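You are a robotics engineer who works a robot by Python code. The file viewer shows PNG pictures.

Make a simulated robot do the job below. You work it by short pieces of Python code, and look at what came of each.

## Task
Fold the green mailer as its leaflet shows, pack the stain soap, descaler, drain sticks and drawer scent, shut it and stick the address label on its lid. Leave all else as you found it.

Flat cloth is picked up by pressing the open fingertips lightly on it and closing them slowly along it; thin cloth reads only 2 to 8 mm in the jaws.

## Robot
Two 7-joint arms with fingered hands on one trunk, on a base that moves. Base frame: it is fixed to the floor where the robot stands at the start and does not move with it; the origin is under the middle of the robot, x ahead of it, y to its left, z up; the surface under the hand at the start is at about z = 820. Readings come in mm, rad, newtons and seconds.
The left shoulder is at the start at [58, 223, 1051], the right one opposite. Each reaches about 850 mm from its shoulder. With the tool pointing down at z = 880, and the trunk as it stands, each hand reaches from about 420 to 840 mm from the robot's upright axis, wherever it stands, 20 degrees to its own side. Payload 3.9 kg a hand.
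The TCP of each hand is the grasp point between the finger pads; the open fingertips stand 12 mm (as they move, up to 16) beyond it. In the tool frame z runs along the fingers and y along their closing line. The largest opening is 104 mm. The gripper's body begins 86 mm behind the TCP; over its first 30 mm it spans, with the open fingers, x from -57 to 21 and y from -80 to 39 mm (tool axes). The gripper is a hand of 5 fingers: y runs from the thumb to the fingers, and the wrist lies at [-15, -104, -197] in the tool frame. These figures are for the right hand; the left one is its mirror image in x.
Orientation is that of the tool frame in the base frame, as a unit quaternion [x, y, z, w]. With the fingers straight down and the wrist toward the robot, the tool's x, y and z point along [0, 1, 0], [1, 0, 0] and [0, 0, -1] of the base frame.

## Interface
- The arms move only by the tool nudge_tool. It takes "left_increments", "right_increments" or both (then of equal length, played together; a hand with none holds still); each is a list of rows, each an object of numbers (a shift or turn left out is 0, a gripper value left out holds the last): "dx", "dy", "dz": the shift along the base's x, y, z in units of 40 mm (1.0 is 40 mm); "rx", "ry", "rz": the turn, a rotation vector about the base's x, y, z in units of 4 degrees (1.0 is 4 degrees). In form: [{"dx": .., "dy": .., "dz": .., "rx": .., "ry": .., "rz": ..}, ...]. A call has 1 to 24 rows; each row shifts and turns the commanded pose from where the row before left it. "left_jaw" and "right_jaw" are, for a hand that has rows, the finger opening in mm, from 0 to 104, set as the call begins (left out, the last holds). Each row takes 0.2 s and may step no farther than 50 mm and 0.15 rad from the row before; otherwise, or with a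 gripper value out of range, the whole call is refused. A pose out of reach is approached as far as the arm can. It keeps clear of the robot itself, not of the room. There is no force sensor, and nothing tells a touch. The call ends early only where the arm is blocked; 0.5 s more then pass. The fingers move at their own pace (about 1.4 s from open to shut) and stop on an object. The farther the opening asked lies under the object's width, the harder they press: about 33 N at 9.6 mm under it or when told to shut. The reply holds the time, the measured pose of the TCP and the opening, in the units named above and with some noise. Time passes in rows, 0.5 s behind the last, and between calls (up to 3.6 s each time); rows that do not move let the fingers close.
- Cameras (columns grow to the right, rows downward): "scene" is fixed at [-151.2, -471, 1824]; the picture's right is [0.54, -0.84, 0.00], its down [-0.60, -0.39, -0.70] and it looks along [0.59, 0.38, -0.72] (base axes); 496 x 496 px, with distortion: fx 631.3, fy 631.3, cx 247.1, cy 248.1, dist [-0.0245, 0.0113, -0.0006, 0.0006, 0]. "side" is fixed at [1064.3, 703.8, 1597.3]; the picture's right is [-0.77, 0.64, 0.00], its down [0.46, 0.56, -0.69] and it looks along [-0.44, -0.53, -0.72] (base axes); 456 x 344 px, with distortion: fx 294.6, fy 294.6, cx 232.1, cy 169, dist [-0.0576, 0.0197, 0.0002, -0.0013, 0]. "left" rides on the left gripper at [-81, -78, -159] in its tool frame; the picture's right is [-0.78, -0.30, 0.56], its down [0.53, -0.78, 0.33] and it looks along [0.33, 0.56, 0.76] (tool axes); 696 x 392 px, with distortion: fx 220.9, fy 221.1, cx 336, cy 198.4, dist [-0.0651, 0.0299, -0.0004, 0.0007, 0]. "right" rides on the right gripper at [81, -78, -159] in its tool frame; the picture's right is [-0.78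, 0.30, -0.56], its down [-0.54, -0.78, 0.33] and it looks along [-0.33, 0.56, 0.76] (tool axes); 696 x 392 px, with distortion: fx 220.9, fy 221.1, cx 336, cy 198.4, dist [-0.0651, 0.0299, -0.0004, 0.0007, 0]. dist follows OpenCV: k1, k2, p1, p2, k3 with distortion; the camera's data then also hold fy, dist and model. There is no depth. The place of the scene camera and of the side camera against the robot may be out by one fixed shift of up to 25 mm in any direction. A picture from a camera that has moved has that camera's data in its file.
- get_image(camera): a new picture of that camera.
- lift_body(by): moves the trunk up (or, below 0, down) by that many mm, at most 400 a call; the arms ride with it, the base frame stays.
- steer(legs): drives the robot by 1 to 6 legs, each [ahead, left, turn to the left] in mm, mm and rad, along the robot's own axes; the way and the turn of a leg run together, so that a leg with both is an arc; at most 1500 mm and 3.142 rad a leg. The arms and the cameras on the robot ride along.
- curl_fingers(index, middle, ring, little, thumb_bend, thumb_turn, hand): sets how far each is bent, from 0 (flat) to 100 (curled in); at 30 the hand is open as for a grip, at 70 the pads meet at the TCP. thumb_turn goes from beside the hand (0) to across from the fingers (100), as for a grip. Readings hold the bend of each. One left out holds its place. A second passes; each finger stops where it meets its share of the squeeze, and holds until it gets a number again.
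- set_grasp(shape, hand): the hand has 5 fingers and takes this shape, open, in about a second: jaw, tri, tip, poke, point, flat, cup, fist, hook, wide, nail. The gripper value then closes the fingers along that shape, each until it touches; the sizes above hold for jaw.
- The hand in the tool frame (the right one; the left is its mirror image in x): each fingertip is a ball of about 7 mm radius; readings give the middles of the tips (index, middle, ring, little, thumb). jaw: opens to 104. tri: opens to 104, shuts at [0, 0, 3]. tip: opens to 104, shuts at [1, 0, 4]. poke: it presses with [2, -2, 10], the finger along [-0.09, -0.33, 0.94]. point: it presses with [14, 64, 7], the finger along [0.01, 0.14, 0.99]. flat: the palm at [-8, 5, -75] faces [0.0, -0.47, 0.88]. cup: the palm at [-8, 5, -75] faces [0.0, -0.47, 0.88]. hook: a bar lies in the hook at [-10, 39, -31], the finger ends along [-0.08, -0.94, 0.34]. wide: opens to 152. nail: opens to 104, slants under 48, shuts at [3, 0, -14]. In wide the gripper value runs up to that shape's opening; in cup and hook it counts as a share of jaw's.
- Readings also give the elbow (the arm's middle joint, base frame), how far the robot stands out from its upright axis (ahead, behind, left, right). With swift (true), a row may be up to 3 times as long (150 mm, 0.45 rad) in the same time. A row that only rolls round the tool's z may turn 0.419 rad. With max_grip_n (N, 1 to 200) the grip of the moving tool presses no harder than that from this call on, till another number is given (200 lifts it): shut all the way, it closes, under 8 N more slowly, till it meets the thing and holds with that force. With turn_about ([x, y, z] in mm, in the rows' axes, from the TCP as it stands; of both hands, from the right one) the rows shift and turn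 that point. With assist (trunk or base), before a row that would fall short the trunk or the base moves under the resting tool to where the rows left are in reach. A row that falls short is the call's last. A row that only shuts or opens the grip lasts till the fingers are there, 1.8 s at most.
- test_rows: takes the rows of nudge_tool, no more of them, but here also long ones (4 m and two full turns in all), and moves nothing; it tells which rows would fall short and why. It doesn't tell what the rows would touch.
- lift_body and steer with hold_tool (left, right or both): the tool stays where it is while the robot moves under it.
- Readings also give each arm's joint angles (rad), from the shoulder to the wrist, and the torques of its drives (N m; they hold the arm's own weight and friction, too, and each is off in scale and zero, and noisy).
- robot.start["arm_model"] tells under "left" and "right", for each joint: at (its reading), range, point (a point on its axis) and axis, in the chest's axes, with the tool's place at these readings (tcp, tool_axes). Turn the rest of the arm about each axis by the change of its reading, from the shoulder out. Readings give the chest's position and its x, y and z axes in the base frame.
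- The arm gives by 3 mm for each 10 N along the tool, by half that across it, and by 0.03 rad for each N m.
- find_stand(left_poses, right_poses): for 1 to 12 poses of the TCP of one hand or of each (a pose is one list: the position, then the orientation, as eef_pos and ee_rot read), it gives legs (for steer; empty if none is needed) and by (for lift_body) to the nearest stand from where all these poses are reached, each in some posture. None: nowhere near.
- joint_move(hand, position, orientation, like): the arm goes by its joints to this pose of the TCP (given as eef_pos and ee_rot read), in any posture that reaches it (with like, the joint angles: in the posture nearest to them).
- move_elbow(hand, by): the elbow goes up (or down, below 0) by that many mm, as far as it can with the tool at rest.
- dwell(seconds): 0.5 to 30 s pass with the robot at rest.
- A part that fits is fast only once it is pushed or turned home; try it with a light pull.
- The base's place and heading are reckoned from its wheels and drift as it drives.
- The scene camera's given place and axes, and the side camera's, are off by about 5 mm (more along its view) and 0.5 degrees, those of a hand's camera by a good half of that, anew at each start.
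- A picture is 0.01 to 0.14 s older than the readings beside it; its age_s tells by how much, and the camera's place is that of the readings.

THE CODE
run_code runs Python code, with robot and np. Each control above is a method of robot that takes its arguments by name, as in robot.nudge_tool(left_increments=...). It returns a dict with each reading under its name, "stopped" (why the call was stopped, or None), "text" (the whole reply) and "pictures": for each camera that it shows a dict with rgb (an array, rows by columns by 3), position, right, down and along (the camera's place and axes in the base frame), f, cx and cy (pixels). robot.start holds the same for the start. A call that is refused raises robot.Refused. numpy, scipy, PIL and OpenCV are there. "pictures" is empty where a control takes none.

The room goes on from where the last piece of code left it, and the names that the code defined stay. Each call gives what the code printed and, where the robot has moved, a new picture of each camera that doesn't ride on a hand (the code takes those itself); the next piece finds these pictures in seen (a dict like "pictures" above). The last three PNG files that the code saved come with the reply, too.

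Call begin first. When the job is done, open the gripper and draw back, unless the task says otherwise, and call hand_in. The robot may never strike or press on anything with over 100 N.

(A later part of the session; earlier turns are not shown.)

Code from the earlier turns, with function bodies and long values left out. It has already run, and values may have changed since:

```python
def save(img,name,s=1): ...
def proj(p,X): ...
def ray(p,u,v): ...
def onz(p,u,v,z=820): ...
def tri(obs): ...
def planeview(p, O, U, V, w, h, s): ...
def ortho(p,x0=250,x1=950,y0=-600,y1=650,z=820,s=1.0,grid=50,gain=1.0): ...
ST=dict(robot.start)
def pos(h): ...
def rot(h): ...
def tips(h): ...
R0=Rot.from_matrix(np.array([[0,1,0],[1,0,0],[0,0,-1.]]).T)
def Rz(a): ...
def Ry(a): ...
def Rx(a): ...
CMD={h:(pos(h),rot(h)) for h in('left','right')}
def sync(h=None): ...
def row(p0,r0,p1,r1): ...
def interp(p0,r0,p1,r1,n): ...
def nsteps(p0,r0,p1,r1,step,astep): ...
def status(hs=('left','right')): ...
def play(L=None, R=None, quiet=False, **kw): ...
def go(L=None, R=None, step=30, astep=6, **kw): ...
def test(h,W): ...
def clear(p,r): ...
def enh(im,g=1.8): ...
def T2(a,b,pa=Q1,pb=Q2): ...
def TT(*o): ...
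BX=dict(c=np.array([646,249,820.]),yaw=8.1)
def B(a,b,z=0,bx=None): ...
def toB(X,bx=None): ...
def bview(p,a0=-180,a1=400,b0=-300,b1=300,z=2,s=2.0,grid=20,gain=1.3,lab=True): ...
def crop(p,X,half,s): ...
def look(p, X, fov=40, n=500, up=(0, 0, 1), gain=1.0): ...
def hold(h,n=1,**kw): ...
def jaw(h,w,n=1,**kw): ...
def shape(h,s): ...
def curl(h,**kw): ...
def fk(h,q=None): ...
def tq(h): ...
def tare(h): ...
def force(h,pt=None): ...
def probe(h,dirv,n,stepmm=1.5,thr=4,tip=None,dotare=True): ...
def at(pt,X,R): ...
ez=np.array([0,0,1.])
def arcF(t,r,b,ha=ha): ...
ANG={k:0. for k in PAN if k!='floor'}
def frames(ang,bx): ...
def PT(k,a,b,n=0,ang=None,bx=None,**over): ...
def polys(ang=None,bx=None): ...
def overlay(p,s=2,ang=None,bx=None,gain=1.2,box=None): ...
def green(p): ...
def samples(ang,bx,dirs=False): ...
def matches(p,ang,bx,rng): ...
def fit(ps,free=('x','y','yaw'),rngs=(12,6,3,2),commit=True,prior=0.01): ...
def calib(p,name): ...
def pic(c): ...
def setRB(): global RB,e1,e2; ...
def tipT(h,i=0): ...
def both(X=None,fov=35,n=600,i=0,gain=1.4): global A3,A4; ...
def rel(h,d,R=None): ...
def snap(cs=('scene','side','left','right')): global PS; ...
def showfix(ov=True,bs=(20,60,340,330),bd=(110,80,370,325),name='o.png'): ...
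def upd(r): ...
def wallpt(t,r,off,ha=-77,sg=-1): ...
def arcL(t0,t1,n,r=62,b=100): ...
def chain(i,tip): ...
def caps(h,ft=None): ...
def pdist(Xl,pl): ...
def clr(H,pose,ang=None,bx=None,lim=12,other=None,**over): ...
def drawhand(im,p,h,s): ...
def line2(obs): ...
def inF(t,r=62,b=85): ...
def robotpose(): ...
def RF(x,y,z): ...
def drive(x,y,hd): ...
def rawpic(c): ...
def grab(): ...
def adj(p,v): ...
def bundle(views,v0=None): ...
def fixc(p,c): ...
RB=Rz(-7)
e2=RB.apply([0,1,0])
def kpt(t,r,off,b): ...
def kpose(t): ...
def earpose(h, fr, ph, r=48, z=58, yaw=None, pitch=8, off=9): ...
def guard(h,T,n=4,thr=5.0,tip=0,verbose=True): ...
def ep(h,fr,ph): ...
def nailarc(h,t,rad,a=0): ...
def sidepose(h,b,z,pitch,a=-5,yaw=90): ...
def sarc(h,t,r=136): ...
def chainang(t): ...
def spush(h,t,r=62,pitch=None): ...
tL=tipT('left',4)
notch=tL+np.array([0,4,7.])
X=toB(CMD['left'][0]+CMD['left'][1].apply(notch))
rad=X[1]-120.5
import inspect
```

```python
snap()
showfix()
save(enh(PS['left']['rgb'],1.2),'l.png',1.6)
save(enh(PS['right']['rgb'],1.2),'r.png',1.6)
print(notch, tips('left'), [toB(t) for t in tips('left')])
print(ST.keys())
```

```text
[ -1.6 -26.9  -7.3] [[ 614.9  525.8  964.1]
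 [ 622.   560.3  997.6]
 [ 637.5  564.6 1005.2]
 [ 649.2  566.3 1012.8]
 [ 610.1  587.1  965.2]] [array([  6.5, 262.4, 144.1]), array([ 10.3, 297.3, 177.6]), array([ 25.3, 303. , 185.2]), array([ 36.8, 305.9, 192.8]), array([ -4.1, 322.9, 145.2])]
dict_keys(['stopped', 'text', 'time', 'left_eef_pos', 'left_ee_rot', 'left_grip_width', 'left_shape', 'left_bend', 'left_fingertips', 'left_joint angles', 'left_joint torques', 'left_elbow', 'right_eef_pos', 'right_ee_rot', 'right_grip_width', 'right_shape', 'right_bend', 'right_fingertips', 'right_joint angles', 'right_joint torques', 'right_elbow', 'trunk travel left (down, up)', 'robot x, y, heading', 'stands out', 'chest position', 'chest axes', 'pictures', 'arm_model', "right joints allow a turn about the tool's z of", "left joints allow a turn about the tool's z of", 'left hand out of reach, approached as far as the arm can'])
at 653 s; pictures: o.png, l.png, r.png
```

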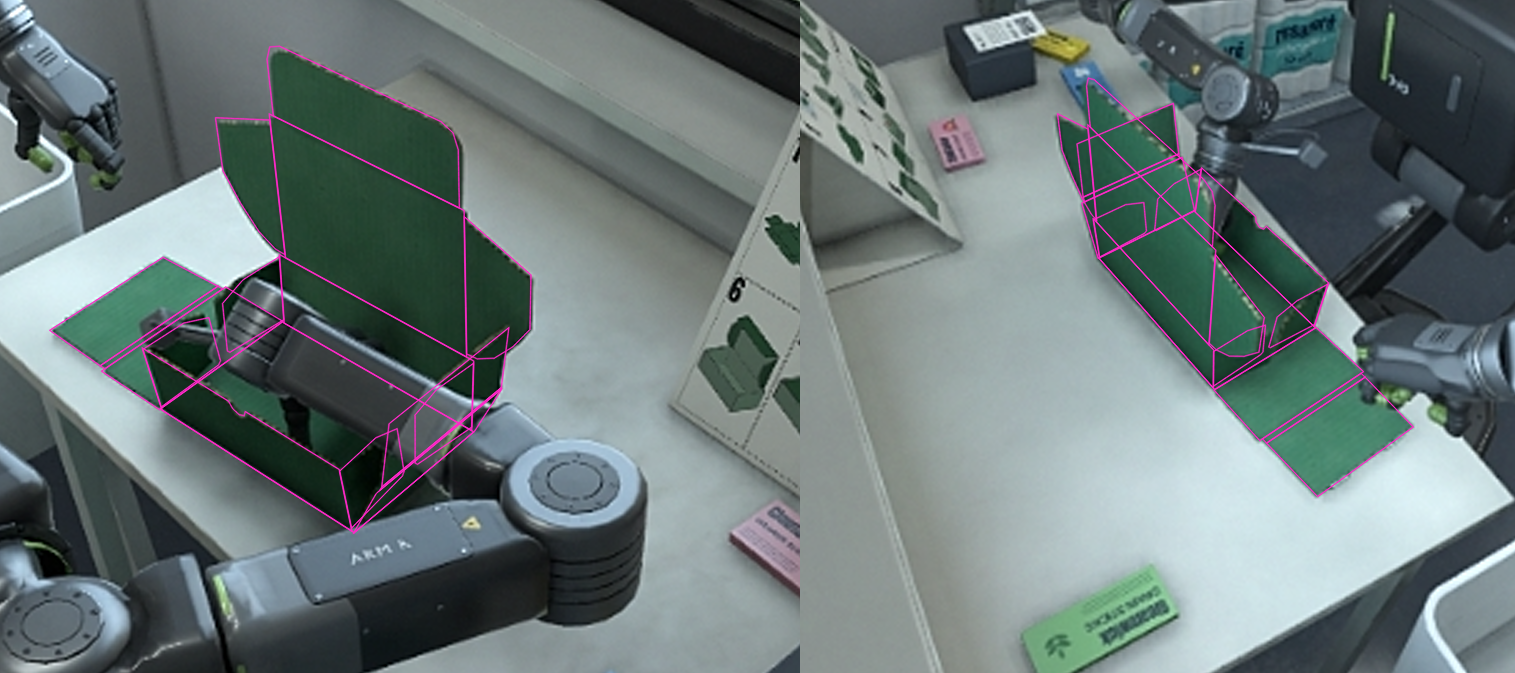

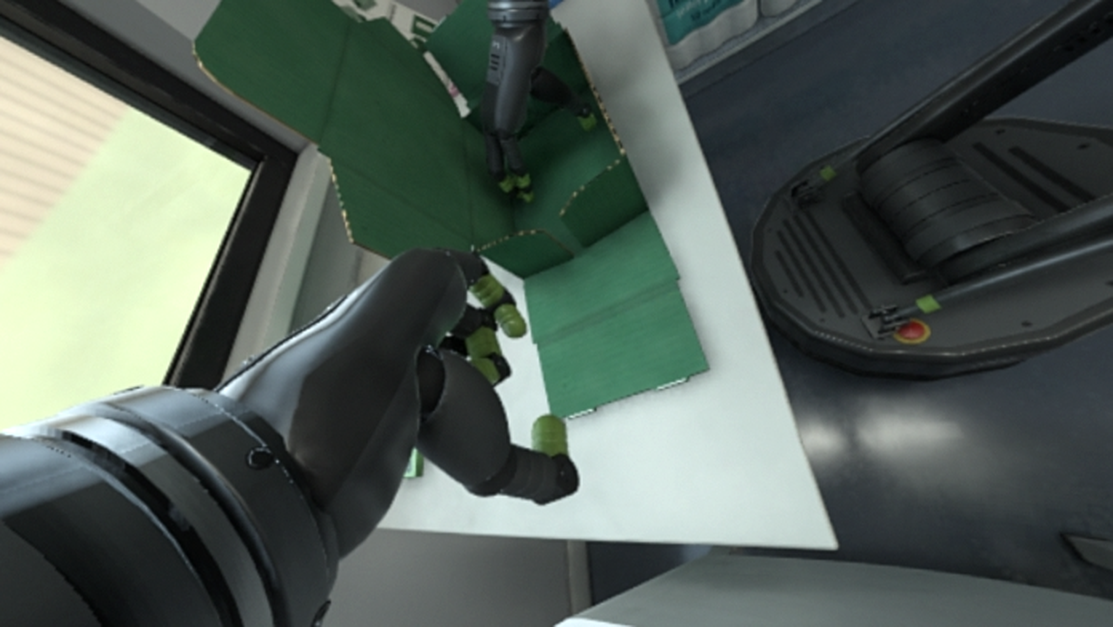

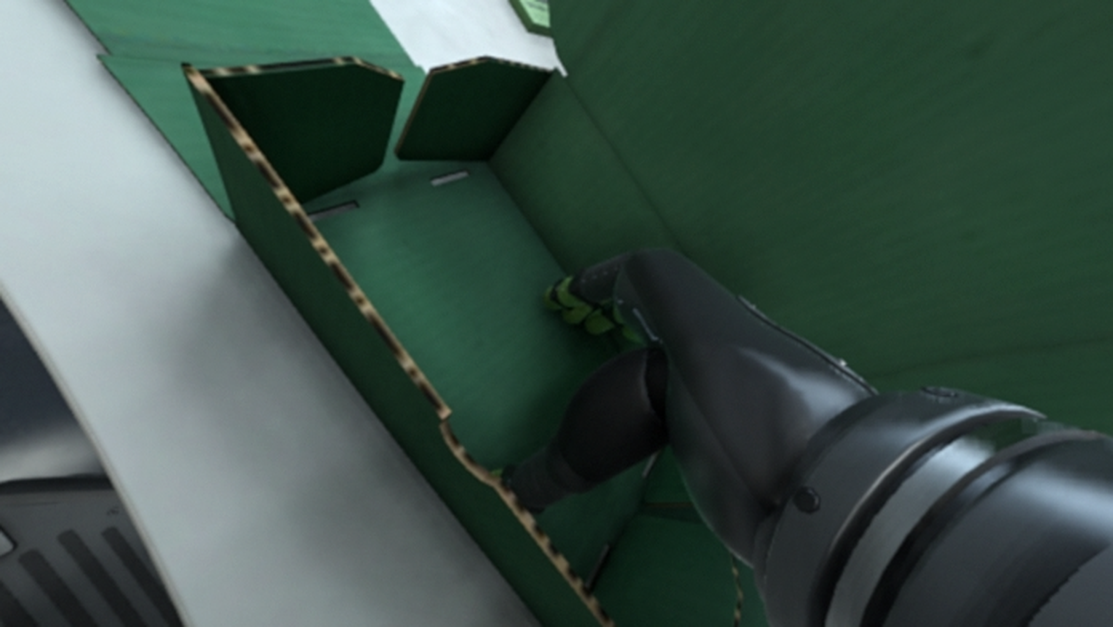

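```python
tL=np.array([-1.6,-30.9,-14.3])
print(tipT('left',4))
for t in (0,8,18,28,48):
    p,R=nailarc('left',t,157)
    print(t,toB(p),toB(p+R.apply(tL)),(RB.inv()*R*R0.inv()).as_euler('ZYX',degrees=True))
Rn=RB*Rz(-90)*Ry(-6)*R0
x=at(tL,B(0,300,4),Rn); print(x, type(x))
print(toB(x[0]) if isinstance(x,tuple) else toB(x))
```

```text
[ -0.7 -31.3 -15.2]
0 [  1.5 250.   -3.4] [  0.  282.2   7.5] [-90.  -6.   0.]
8 [  1.5 248.7  17.3] [  0.  280.4  29.6] [-90.   -3.6   0. ]
18 [  1.5 242.8  42.5] [  0.  273.9  56.5] [-90.   -0.6   0. ]
28 [  1.5 232.5  66.3] [  0.  262.8  81.9] [-90.    2.4   0. ]
48 [  1.5 200.  106.5] [  0.  228.5 125.2] [-90.    8.4   0. ]
(array([610.4, 531.7, 813. ]), Rotation.from_matrix(array([[ 1. , -0.1, -0. ],
                            [-0.1, -1. , -0.1],
                            [-0. ,  0.1, -1. ]]))) <class 'tuple'>
[  1.5 267.8  -7. ]
at 653 s; pictures: none, as the robot has not moved
```

```python
go(L=[at(tL,B(0,300,60),Rn),at(tL,B(0,300,14),Rn)],quiet=True)
tare('left')
probe('left',-ez,6,1.5,thr=5,tip=4,dotare=False)
```

```text
cmd [  1.5 267.8   1.5] err [ 2.6  0.8 -0.2] tip [  3.4 301.5  13.2] F [0.1 0.5 0.4]
cmd [  1.5 267.8   0. ] err [ 0.9  0.3 -1.3] tip [  1.7 300.9  10.6] F [-0.4  0.3  0.4]
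cmd [  1.5 267.8  -1.5] err [0.3 1.6 0.8] tip [  1.  302.1  11.2] F [-0.3  0.7  0.9]
cmd [  1.5 267.8  -3. ] err [ 0.9 -0.8 -0.1] tip [  1.8 299.8   8.8] F [-0.1  0.1 -0. ]
cmd [  1.5 267.8  -4.5] err [0.3 0.8 1. ] tip [  0.4 300.5   8.1] F [-0.1  0.4  3.2]
cmd [  1.5 267.8  -6. ] err [0.7 0.3 2.4] tip [  0.9 300.1   8.1] F [-1.1  0.6  6.1]
at 661 s; pictures: scene, side
```

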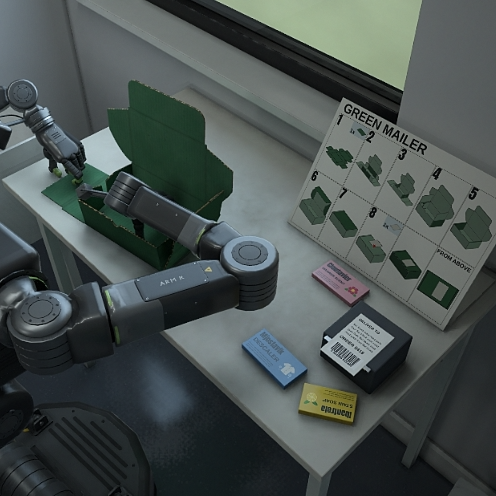

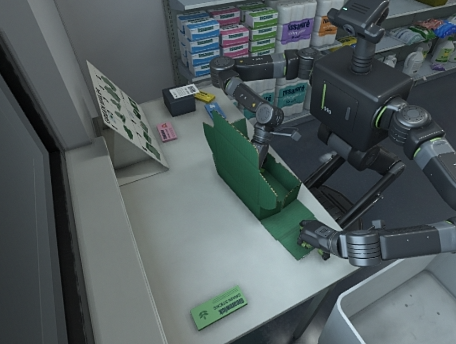

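```python
go(L=(B(1.5,259,-5),Rn),quiet=True)
probe('left',-e2,6,1.6,thr=14,tip=4,dotare=False)
p=pic('left'); save(look(p,B(0,283,3),fov=35,n=600,gain=1.3),'l.png')
```

```text
cmd [  1.5 257.4  -5. ] err [0.3 0.5 0.9] tip [ -0.2 289.9   8. ] F [-0.9  2.3  4.4]
cmd [  1.5 255.8  -5. ] err [1.5 1.  1.4] tip [  1.  288.9   8.5] F [-0.4  2.8  5.1]
cmd [  1.5 254.2  -5. ] err [1.4 1.  1.2] tip [  1.9 288.9   7.1] F [-0.   3.6  4.8]
cmd [  1.5 252.6  -5. ] err [1.5 2.4 1. ] tip [  1.6 287.3   7.7] F [0.  7.6 5.9]
cmd [  1.5 251.   -5. ] err [2.2 4.1 1.5] tip [  2.  289.1   7.1] F [-0.1  8.9  5.7]
cmd [  1.5 249.4  -5. ] err [2.1 5.6 1.5] tip [  1.8 288.9   7.2] F [-0.2 11.7  5.3]
at 668 s; pictures: scene, side, l.png
```

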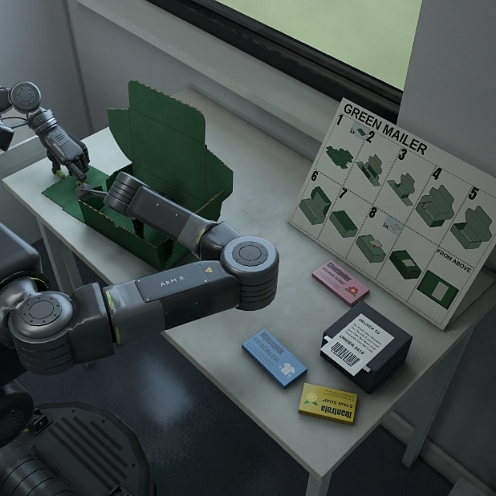

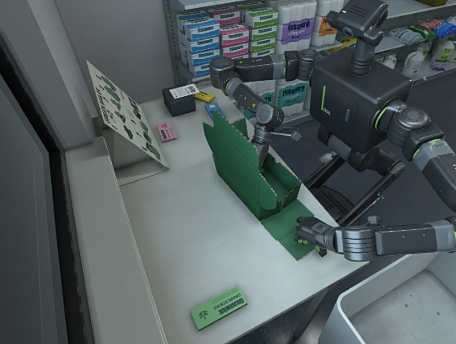

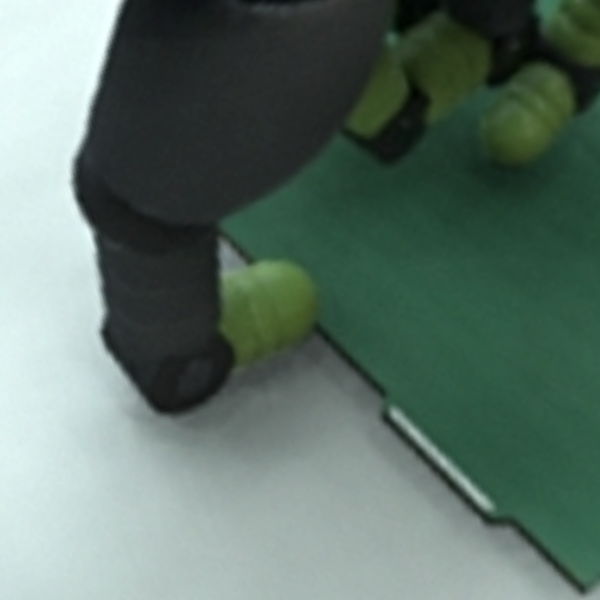

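```python
def radL(t): return np.interp(t,[0,8,16,28,48],[156.5,156,155,153,150])
ims=[]
for T in ([1,2,4,6,8],[10,12,14,16]):
    play(L=[nailarc('left',t,radL(t)) for t in T],quiet=True)
    t=T[-1]
    tp=toB(tips('left')[4]); print(t,'tip',tp,'r',np.hypot(tp[1]-120.5,tp[2]),'F',Rz(-BX['yaw']).apply(force('left',tips('left')[4])[:3]))
    p=pic('left'); ims.append(look(p,tips('left')[4],fov=50,n=500,gain=1.3))
save(np.hstack(ims),'l.png')
```

```text
8 tip [  1.  282.2  29.7] r 164.42980994335812 F [-0.8  9.3  3.2]
16 tip [  0.9 274.9  52.6] r 163.06797074509768 F [0.5 4.  0.9]
at 673 s; pictures: scene, side, l.png
```

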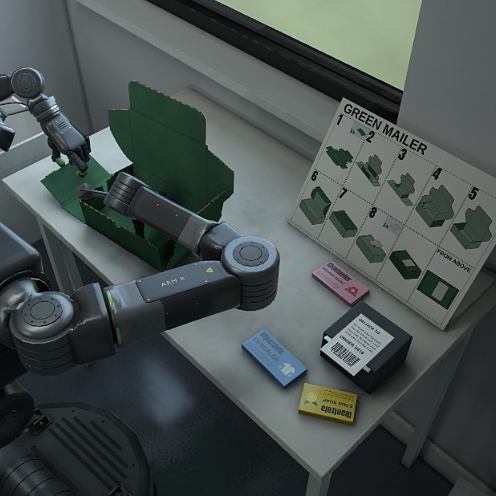

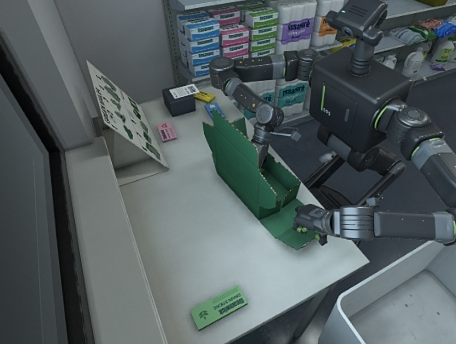

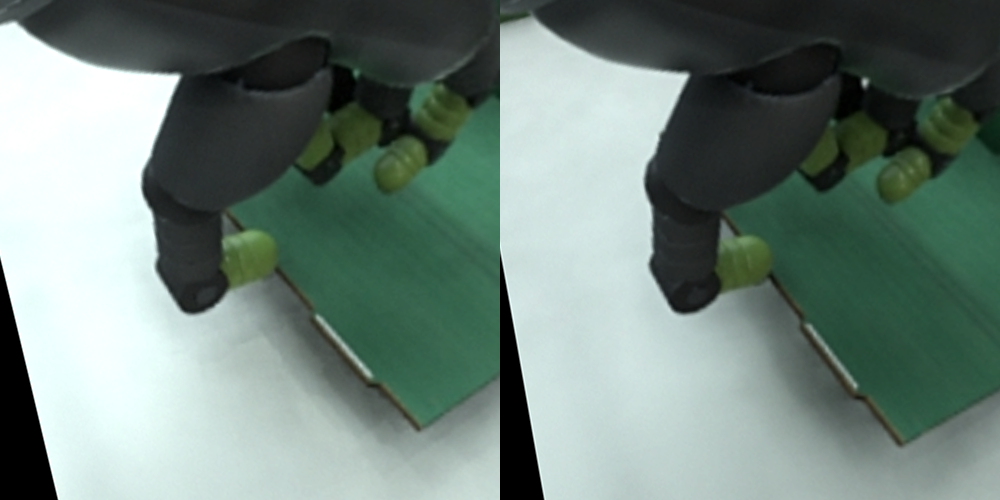

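```python
def radL(t): return np.interp(t,[0,8,16,20,28,40,50],[156.5,156,155,153.2,151.3,149,147.5])
ims=[]
for T in ([17,19,21,23,25],[27,29,31,33,35]):
    play(L=[nailarc('left',t,radL(t)) for t in T],quiet=True)
    t=T[-1]
    tp=toB(tips('left')[4]); print(t,'tip',tp,'r',np.hypot(tp[1]-120.5,tp[2]),'F',Rz(-BX['yaw']).apply(force('left',tips('left')[4])[:3]))
    p=pic('left'); ims.append(look(p,tips('left')[4],fov=60,n=500,gain=1.3))
save(np.hstack(ims),'l.png')
snap(); fit(list(PS.values()),('SL','IL'),(40,20,10,5,3)) ; showfix()
```

```text
25 tip [  1.6 264.   72.9] r 160.91863725581828 F [-1.3  3.6  1.6]
35 tip [  1.6 248.3  94.8] r 159.11591464613858 F [-2.1  2.7  0.8]
fit n [216, 211, 120, 79] med 0.76 c [583.7 265.3 820. ] yaw -5.4 {'SL': (np.float64(17.0), 45), 'IL': (np.float64(41.8), 61)} {'pitch': 0, 'roll': 0}
at 680 s; pictures: scene, side, l.png, o.png
```

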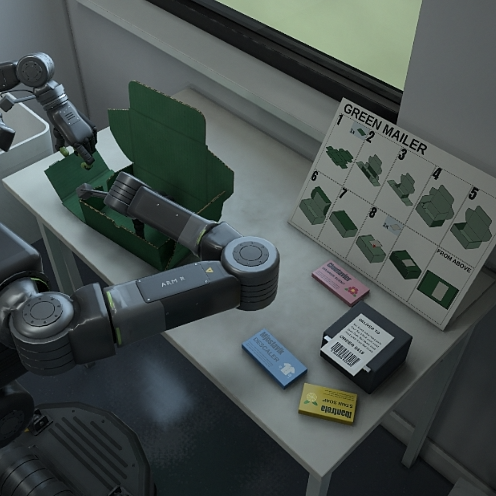

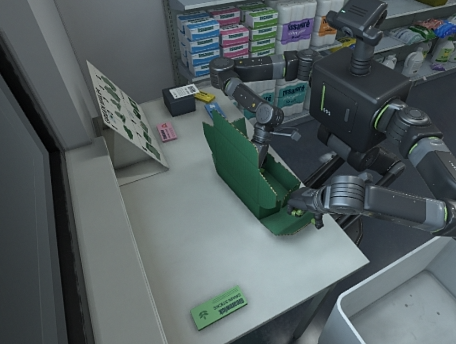

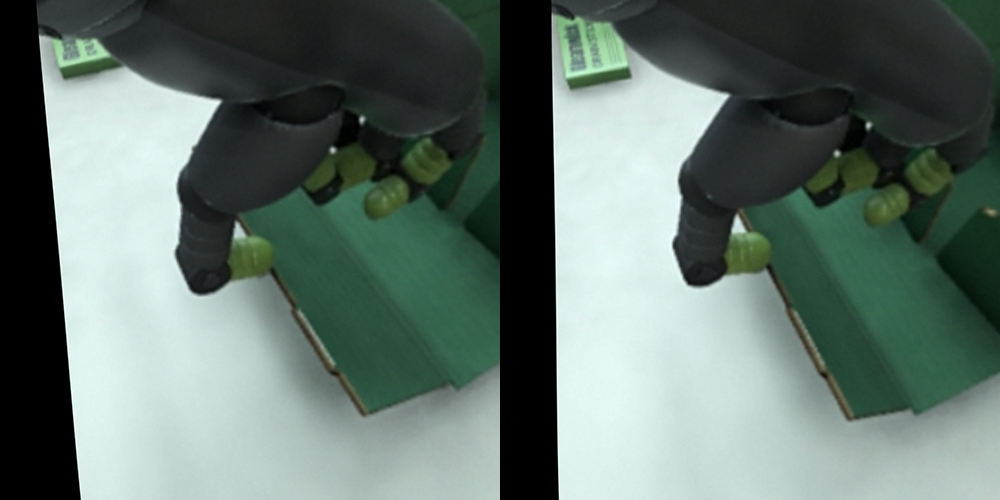

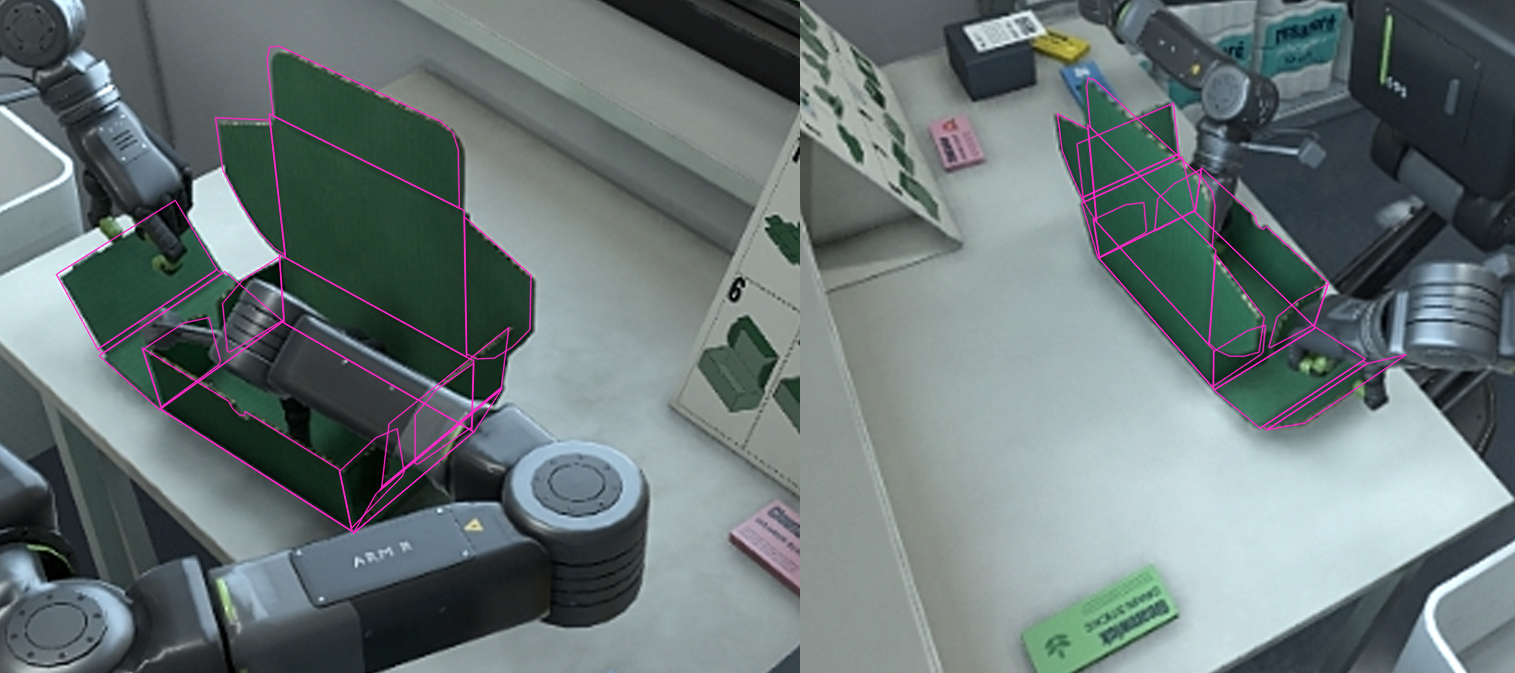

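```python
play(L=[nailarc('left',t,radL(t)) for t in [37,39,41,43,45,47]],quiet=True)
snap(); fit(list(PS.values()),('SL','IL'),(40,20,10,5,3))
play(L=[nailarc('left',47,r) for r in [152,158,166,178,190]],quiet=True)
go(L=(B(0,290,170),RB*Rz(-90)*R0),quiet=True)
snap(); ANG['SL']=10; ANG['IL']=22; fit(list(PS.values()),('SL','IL'),(40,20,10,5,3)); fit(list(PS.values()),('x','y','yaw','SL','IL'),(6,3,2)); showfix()
print(toB(PT('IL',0,76.5)) if False else '')
```

```text
fit n [222, 196, 145, 82] med 0.77 c [583.7 265.3 820. ] yaw -5.4 {'SL': (np.float64(27.1), 62), 'IL': (np.float64(46.8), 51)} {'pitch': 0, 'roll': 0}
fit n [232, 249, 219, 81] med 0.63 c [583.7 265.3 820. ] yaw -5.4 {'SL': (np.float64(5.2), 59), 'IL': (np.float64(18.8), 115)} {'pitch': 0, 'roll': 0}
fit n [220, 245, 194, 83] med 0.44 c [583.5 262.  820. ] yaw -5.37 {'SL': (np.float64(5.5), 58), 'IL': (np.float64(15.0), 118)} {'pitch': 0, 'roll': 0}
at 690 s; pictures: scene, side, o.png
```

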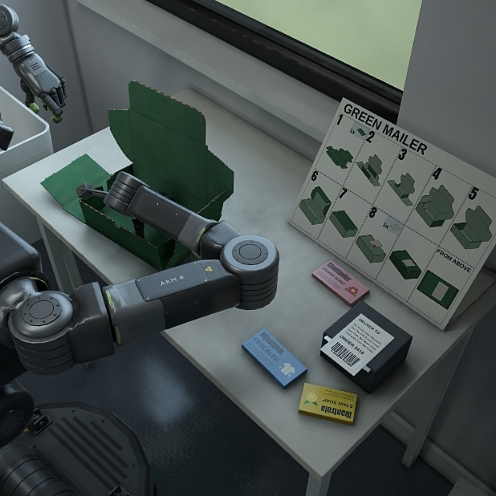

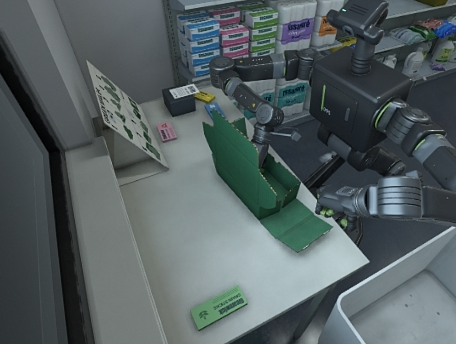

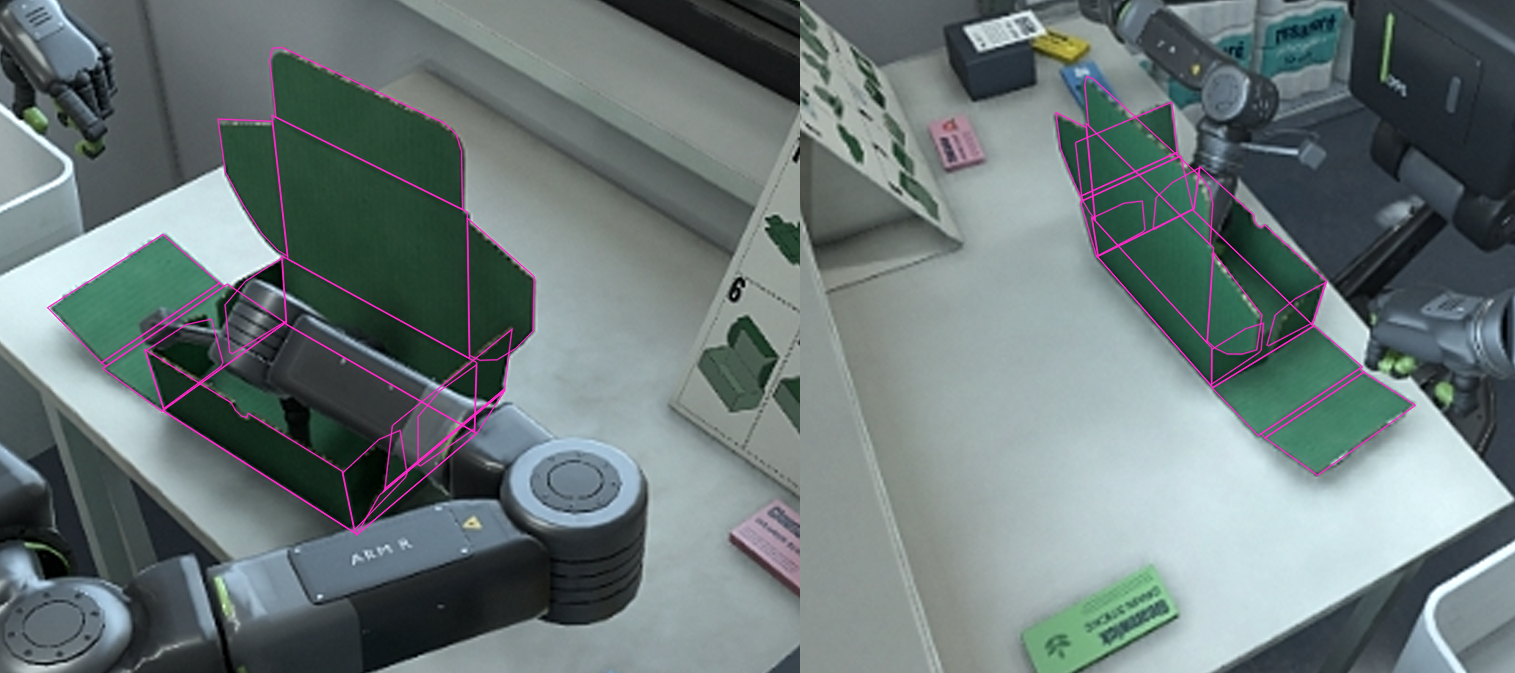

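```python
setRB()
shape('left','flat')
print(np.array(ST['left_fingertips']))
W=[sidepose('left',305,90,-5),sidepose('left',300,50,-5),sidepose('left',295,13,-5),sidepose('left',258,13,-5)]+[sarc('left',t) for t in (5,15,30,45,60,72)]
for w in W: print(toB(w[0]), clr('left',w,other=('right',CMD['right'])))
print(test('left',W)['text'])
W2=[spush('left',t) for t in (28,45,60,75,92)]
print(test('left',W2)['text'])
```

```text
[[-10.3  93.3 -21.2]
 [ 10.7 102.9 -16.4]
 [ 33.   89.9 -15.8]
 [ 52.3  65.5 -27.3]
 [-49.1  51.7 -45.8]]
Traceback (most recent call last):
  File "code87", line 6, in <module>
    for w in W: print(toB(w[0]), clr('left',w,other=('right',CMD['right'])))
                                 ~~~^^^^^^^^^^^^^^^^^^^^^^^^^^^^^^^^^^^^^^^
  File "code31", line 36, in clr
    an=dict(ang or ANG);an.update(over);Fr=frames(an,bx or BX);X=pose[1].apply(H[0])+pose[0];out={}
                                                                 ~~~~~~~~~~~~~^^^^^^
IndexError: tuple index out of range
at 693 s; pictures: scene, side
```

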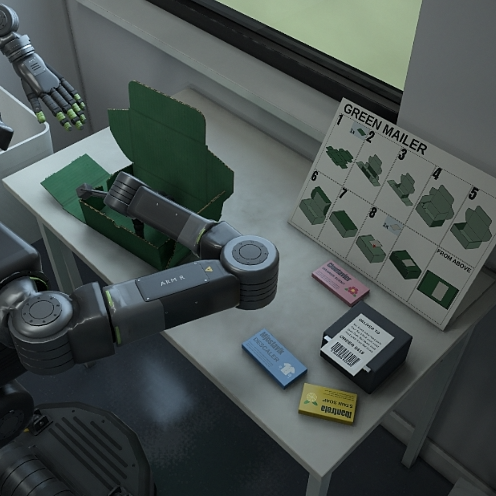

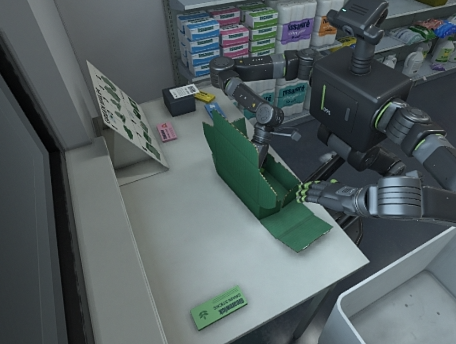

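```python
HL=caps('left'); HR=caps('right')
for w in W: print(toB(w[0]), clr(HL,w,other=(HR,CMD['right'])))
print(test('left',W)['text'])
W2=[spush('left',t) for t in (28,45,60,75,92)]
print(test('left',W2)['text'])
```

```text
[-15.7 406.1  64.7] {}
[-15.7 401.1  24.7] {}
[-15.7 396.1 -12.3] {'table': (4, 'ri2')}
[-15.7 359.1 -12.3] {'IL': (-2, 'ix1'), 'table': (4, 'ri2')}
[-15.7 356.6 -13.2] {'IL': (-4, 'ix1'), 'table': (5, 'ri2')}
[-15.7 350.4   3.2] {'IL': (-6, 'ri2')}
[-15.7 332.7  25.9] {}
[-15.7 307.6  47.2] {}
[-15.7 278.9  67.9] {}
[-15.7 252.5  78.7] {}
every row is in reach
left fingertips at the last pose, as now bent (base frame): [[572.0, 436.0, 956.0], [594.0, 422.0, 955.0], [616.0, 431.0, 951.0], [641.0, 452.0, 960.0], [548.0, 483.0, 962.0]]
every row is in reach
left fingertips at the last pose, as now bent (base frame): [[569.0, 401.0, 890.0], [591.0, 388.0, 888.0], [613.0, 397.0, 885.0], [638.0, 417.0, 894.0], [545.0, 449.0, 898.0]]
at 695 s; pictures: scene, side
```

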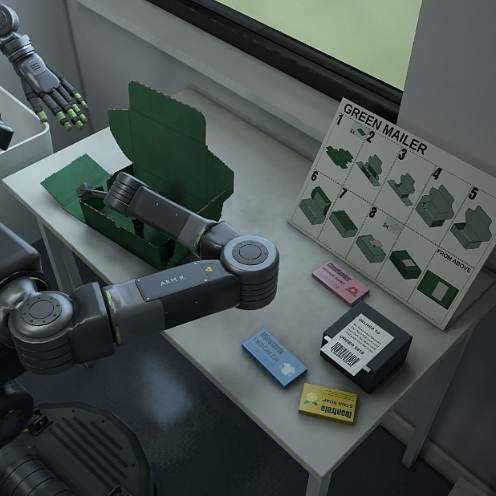

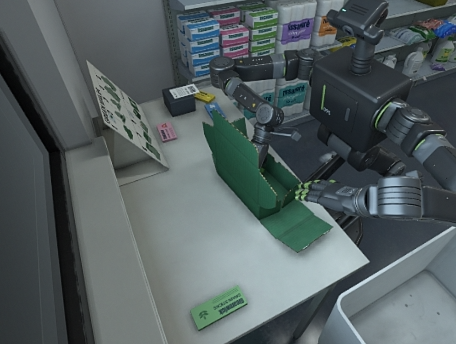

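```python
go(L=W[:4],quiet=True); status(('left',))
play(L=[sarc('left',t) for t in (5,10,15,20,26,32,38,45,52,60,66,72)],quiet=True); status(('left',))
snap(); ANG['SL']=55; ANG['IL']=45; fit(list(PS.values()),('SL','IL'),(40,20,10,5,3)); showfix()
```

```text
left pos [601.9 624.2 806.8] err [ 0.4  3.2 -0.9] aerr [ 0.3 -0.3 -0.1] w 95.9 elbow [ 340.7  829.7 1036. ] q [1.54, 1.4, -1.51, 1.62, 2.26, -1.29, -1.46]
left pos [590.1 517.3 894.9] err [-1.4  1.7  0.7] aerr [-0.2 -0.1  0. ] w 95.9 elbow [ 353.8  822.5 1040.2] q [1.55, 1.36, -1.38, 1.77, 2.5, -1.19, -1.31]
fit n [229, 235, 181, 79] med 0.66 c [583.5 262.  820. ] yaw -5.37 {'SL': (np.float64(61.2), 74), 'IL': (np.float64(39.7), 55)} {'pitch': 0, 'roll': 0}
at 705 s; pictures: scene, side, o.png
```

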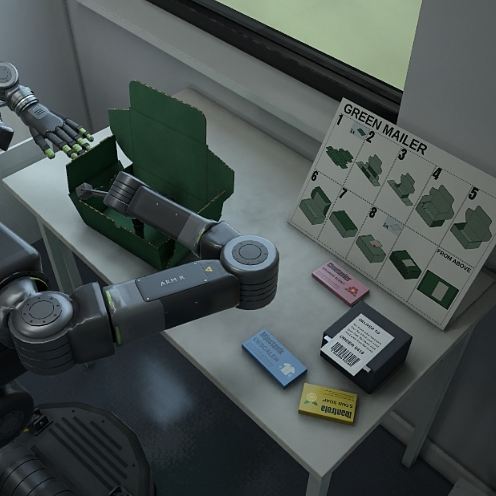

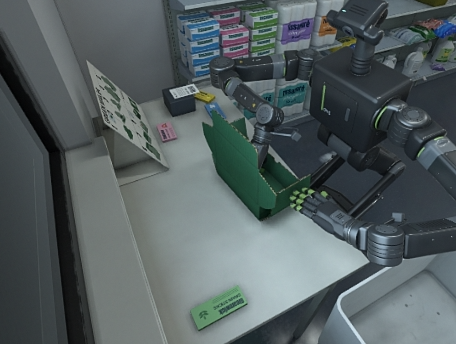

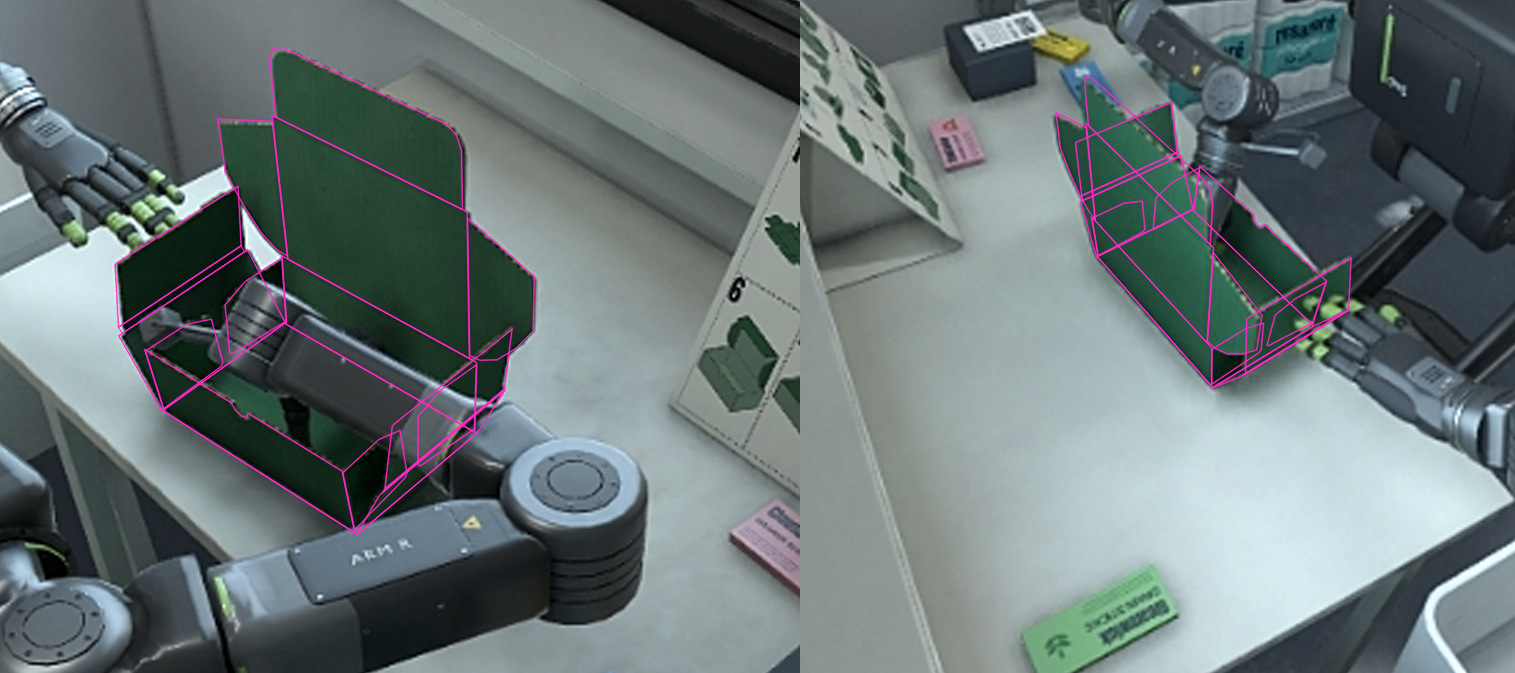

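```python
go(L=[sidepose('left',215,118,-20),sidepose('left',232,70,-14)],quiet=True)
snap(); ANG['SL']=42; ANG['IL']=18; fit(list(PS.values()),('SL','IL'),(40,20,10,5,3))
for w in [sidepose('left',215,35,-12),spush('left',28),spush('left',35)]: print(toB(w[0]+w[1].apply(tipT('left',1))),clr(HL,w))
```

```text
fit n [230, 257, 187, 82] med 0.59 c [583.5 262.  820. ] yaw -5.37 {'SL': (np.float64(37.2), 62), 'IL': (np.float64(28.0), 63)} {'pitch': 0, 'roll': 0}
[ -5. 215.  35.] {}
[ -5.  179.9  22.3] {'table': (8, 'ri2')}
[ -5.  177.   29.4] {'SL': (9, 'mi2'), 'TL': (11, 'mi1'), 'IL': (11, 'ix1')}
at 709 s; pictures: scene, side
```

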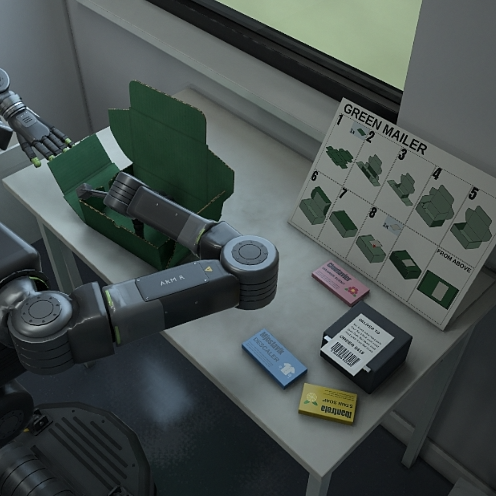

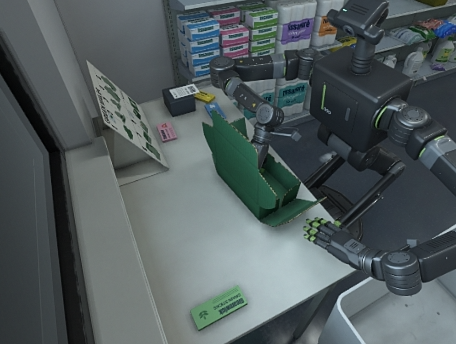

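```python
go(L=[sidepose('left',215,35,-12),spush('left',33)],quiet=True)
play(L=[spush('left',t) for t in (38,44,50,56,62,68,74,79,84)],quiet=True)
tare('left')
for t in (87,90,92):
    play(L=[spush('left',t)],quiet=True)
    print(t,toB(tips('left')[1]),Rz(-BX['yaw']).apply(force('left',tips('left')[1])[:3]))
snap(); ANG['SL']=88; ANG['IL']=28; fit(list(PS.values()),('SL','IL'),(20,10,5,3));fit(list(PS.values()),('x','y','yaw','SL','IL','F','K','lid'),(6,3,2)); showfix()
save(enh(PS['right']['rgb'],1.5),'r.png',1.6)
```

```text
87 [ -6.  133.9  63.4] [-0.4  0.3  0.4]
90 [ -2.4 130.4  70.8] [-1.   5.8  1.7]
92 [ -4.6 129.   67.2] [-1.9 11.1  5. ]
fit n [215, 233, 163, 77] med 0.65 c [583.5 262.  820. ] yaw -5.37 {'SL': (np.float64(91.6), 47), 'IL': (np.float64(23.3), 42)} {'pitch': 0, 'roll': 0}
fit n [196, 229, 165, 84] med 0.51 c [583.9 262.3 820. ] yaw -5.11 {'SL': (np.float64(91.7), 46), 'IL': (np.float64(23.2), 41), 'F': (np.float64(85.3), 136), 'K': (np.float64(83.6), 43), 'lid': (np.float64(3.8), 5)} {'pitch': 0, 'roll': 0}
at 718 s; pictures: scene, side, o.png, r.png
```

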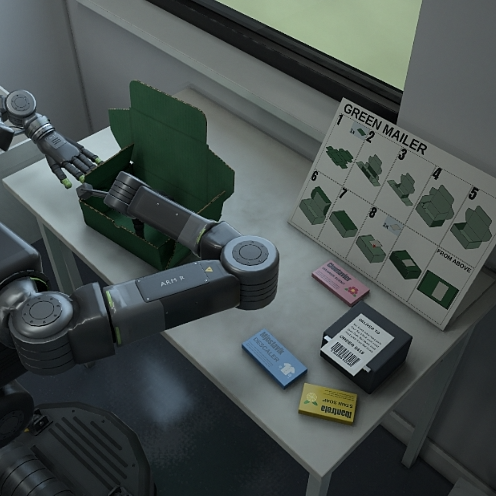

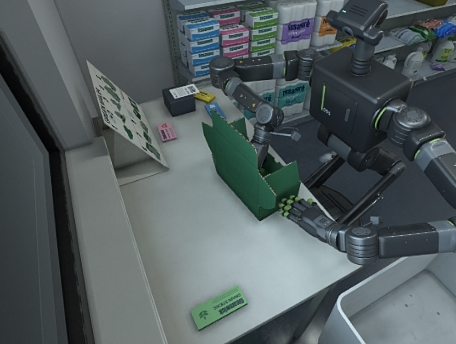

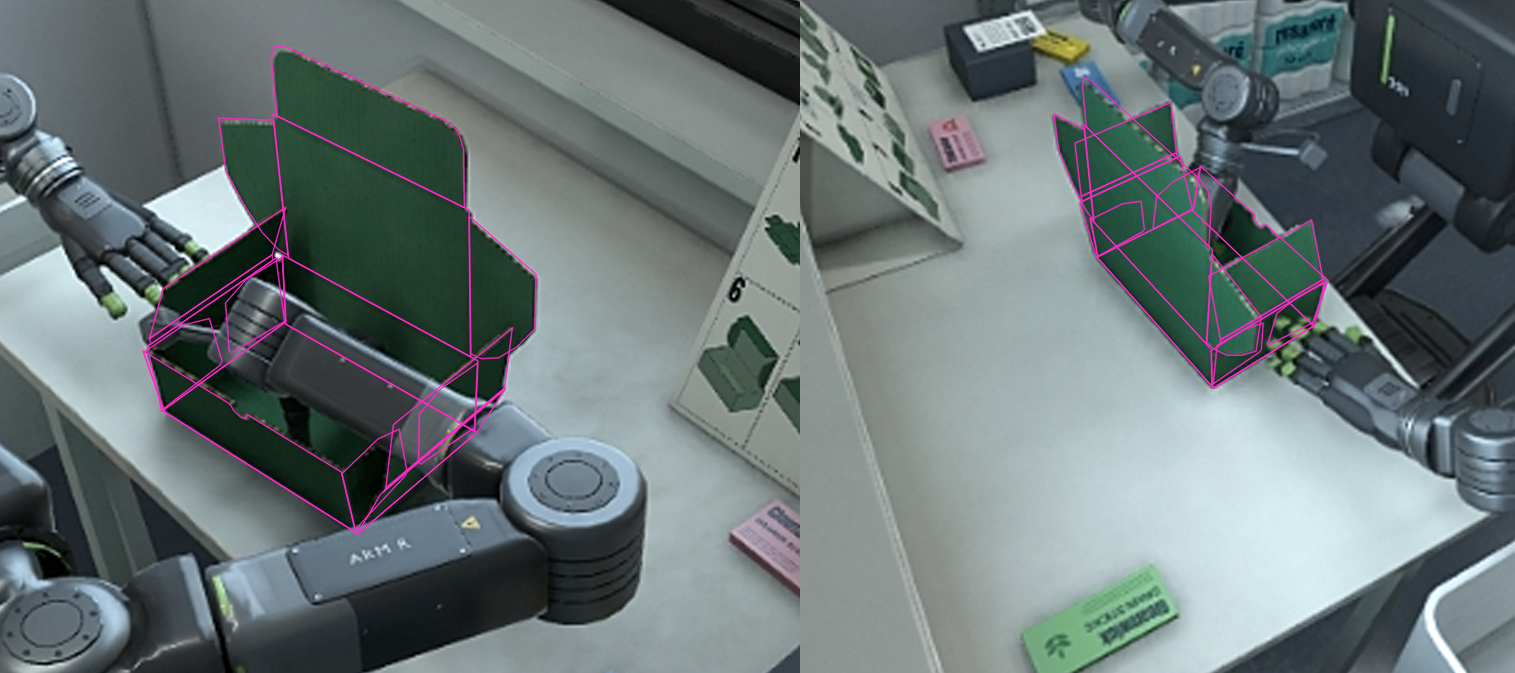

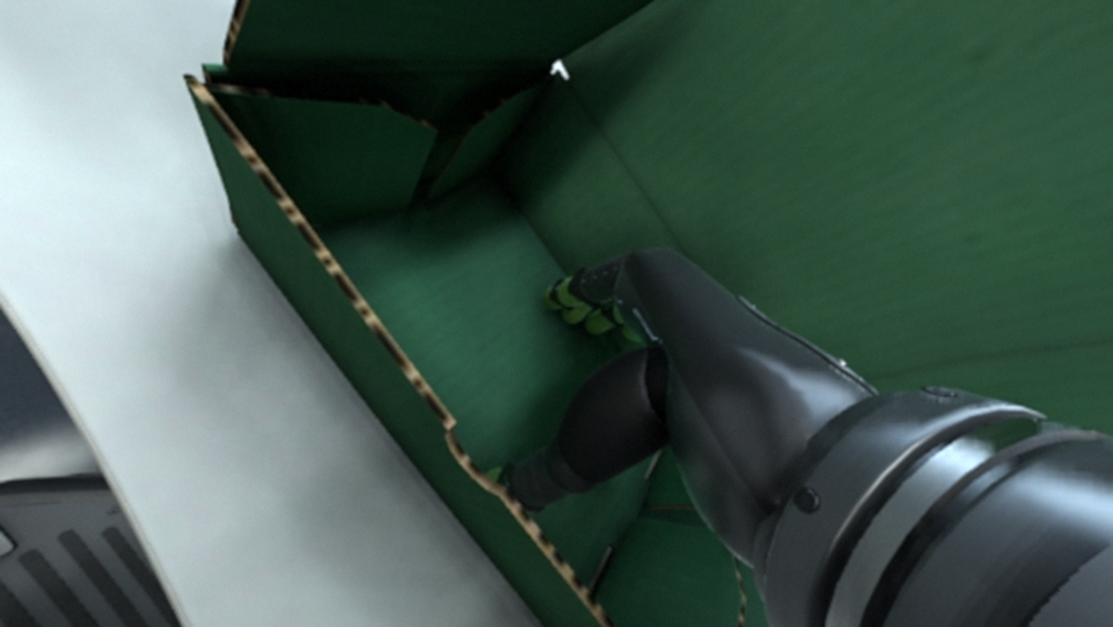

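```python
ANG['eFL']=108;ANG['eKL']=108
fit(list(PS.values()),('eFL','eKL'),(20,10,5,3),commit=False)
play(L=[spush('left',t) for t in (86,80,72,62,54)],quiet=True)
go(L=sidepose('left',200,80,-15),quiet=True)
snap(); ANG['SL']=66; ANG['IL']=25; ANG['eFL']=97;ANG['eKL']=97
fit(list(PS.values()),('SL','IL','eFL','eKL'),(20,10,5,3));fit(list(PS.values()),('x','y','yaw','SL','IL','F','K','lid','eFL','eKL'),(6,3,2)); showfix()
save(overlay(PS['right'],gain=1.6),'r.png',1.0)
save(enh(PS['left']['rgb'],1.3),'l.png',1.6)
```

```text
fit n [218, 239, 166, 85] med 0.54 c [583.9 262.3 820. ] yaw -5.11 {'eFL': (np.float64(108.1), 30), 'eKL': (np.float64(80.2), 11)} {'pitch': 0, 'roll': 0}
fit n [232, 277, 176, 77] med 0.5 c [583.9 262.3 820. ] yaw -5.11 {'SL': (np.float64(64.3), 62), 'IL': (np.float64(25.9), 59), 'eFL': (np.float64(61.9), 21), 'eKL': (np.float64(81.2), 17)} {'pitch': 0, 'roll': 0}
fit n [193, 268, 168, 76] med 0.35 c [584.  261.5 820. ] yaw -5.2 {'SL': (np.float64(63.7), 60), 'IL': (np.float64(26.2), 60), 'F': (np.float64(87.5), 118), 'K': (np.float64(84.6), 41), 'lid': (np.float64(2.3), 6), 'eFL': (np.float64(64.4), 15), 'eKL': (np.float64(79.6), 16)} {'pitch': 0, 'roll': 0}
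at 724 s; pictures: scene, side, o.png, r.png, l.png
```

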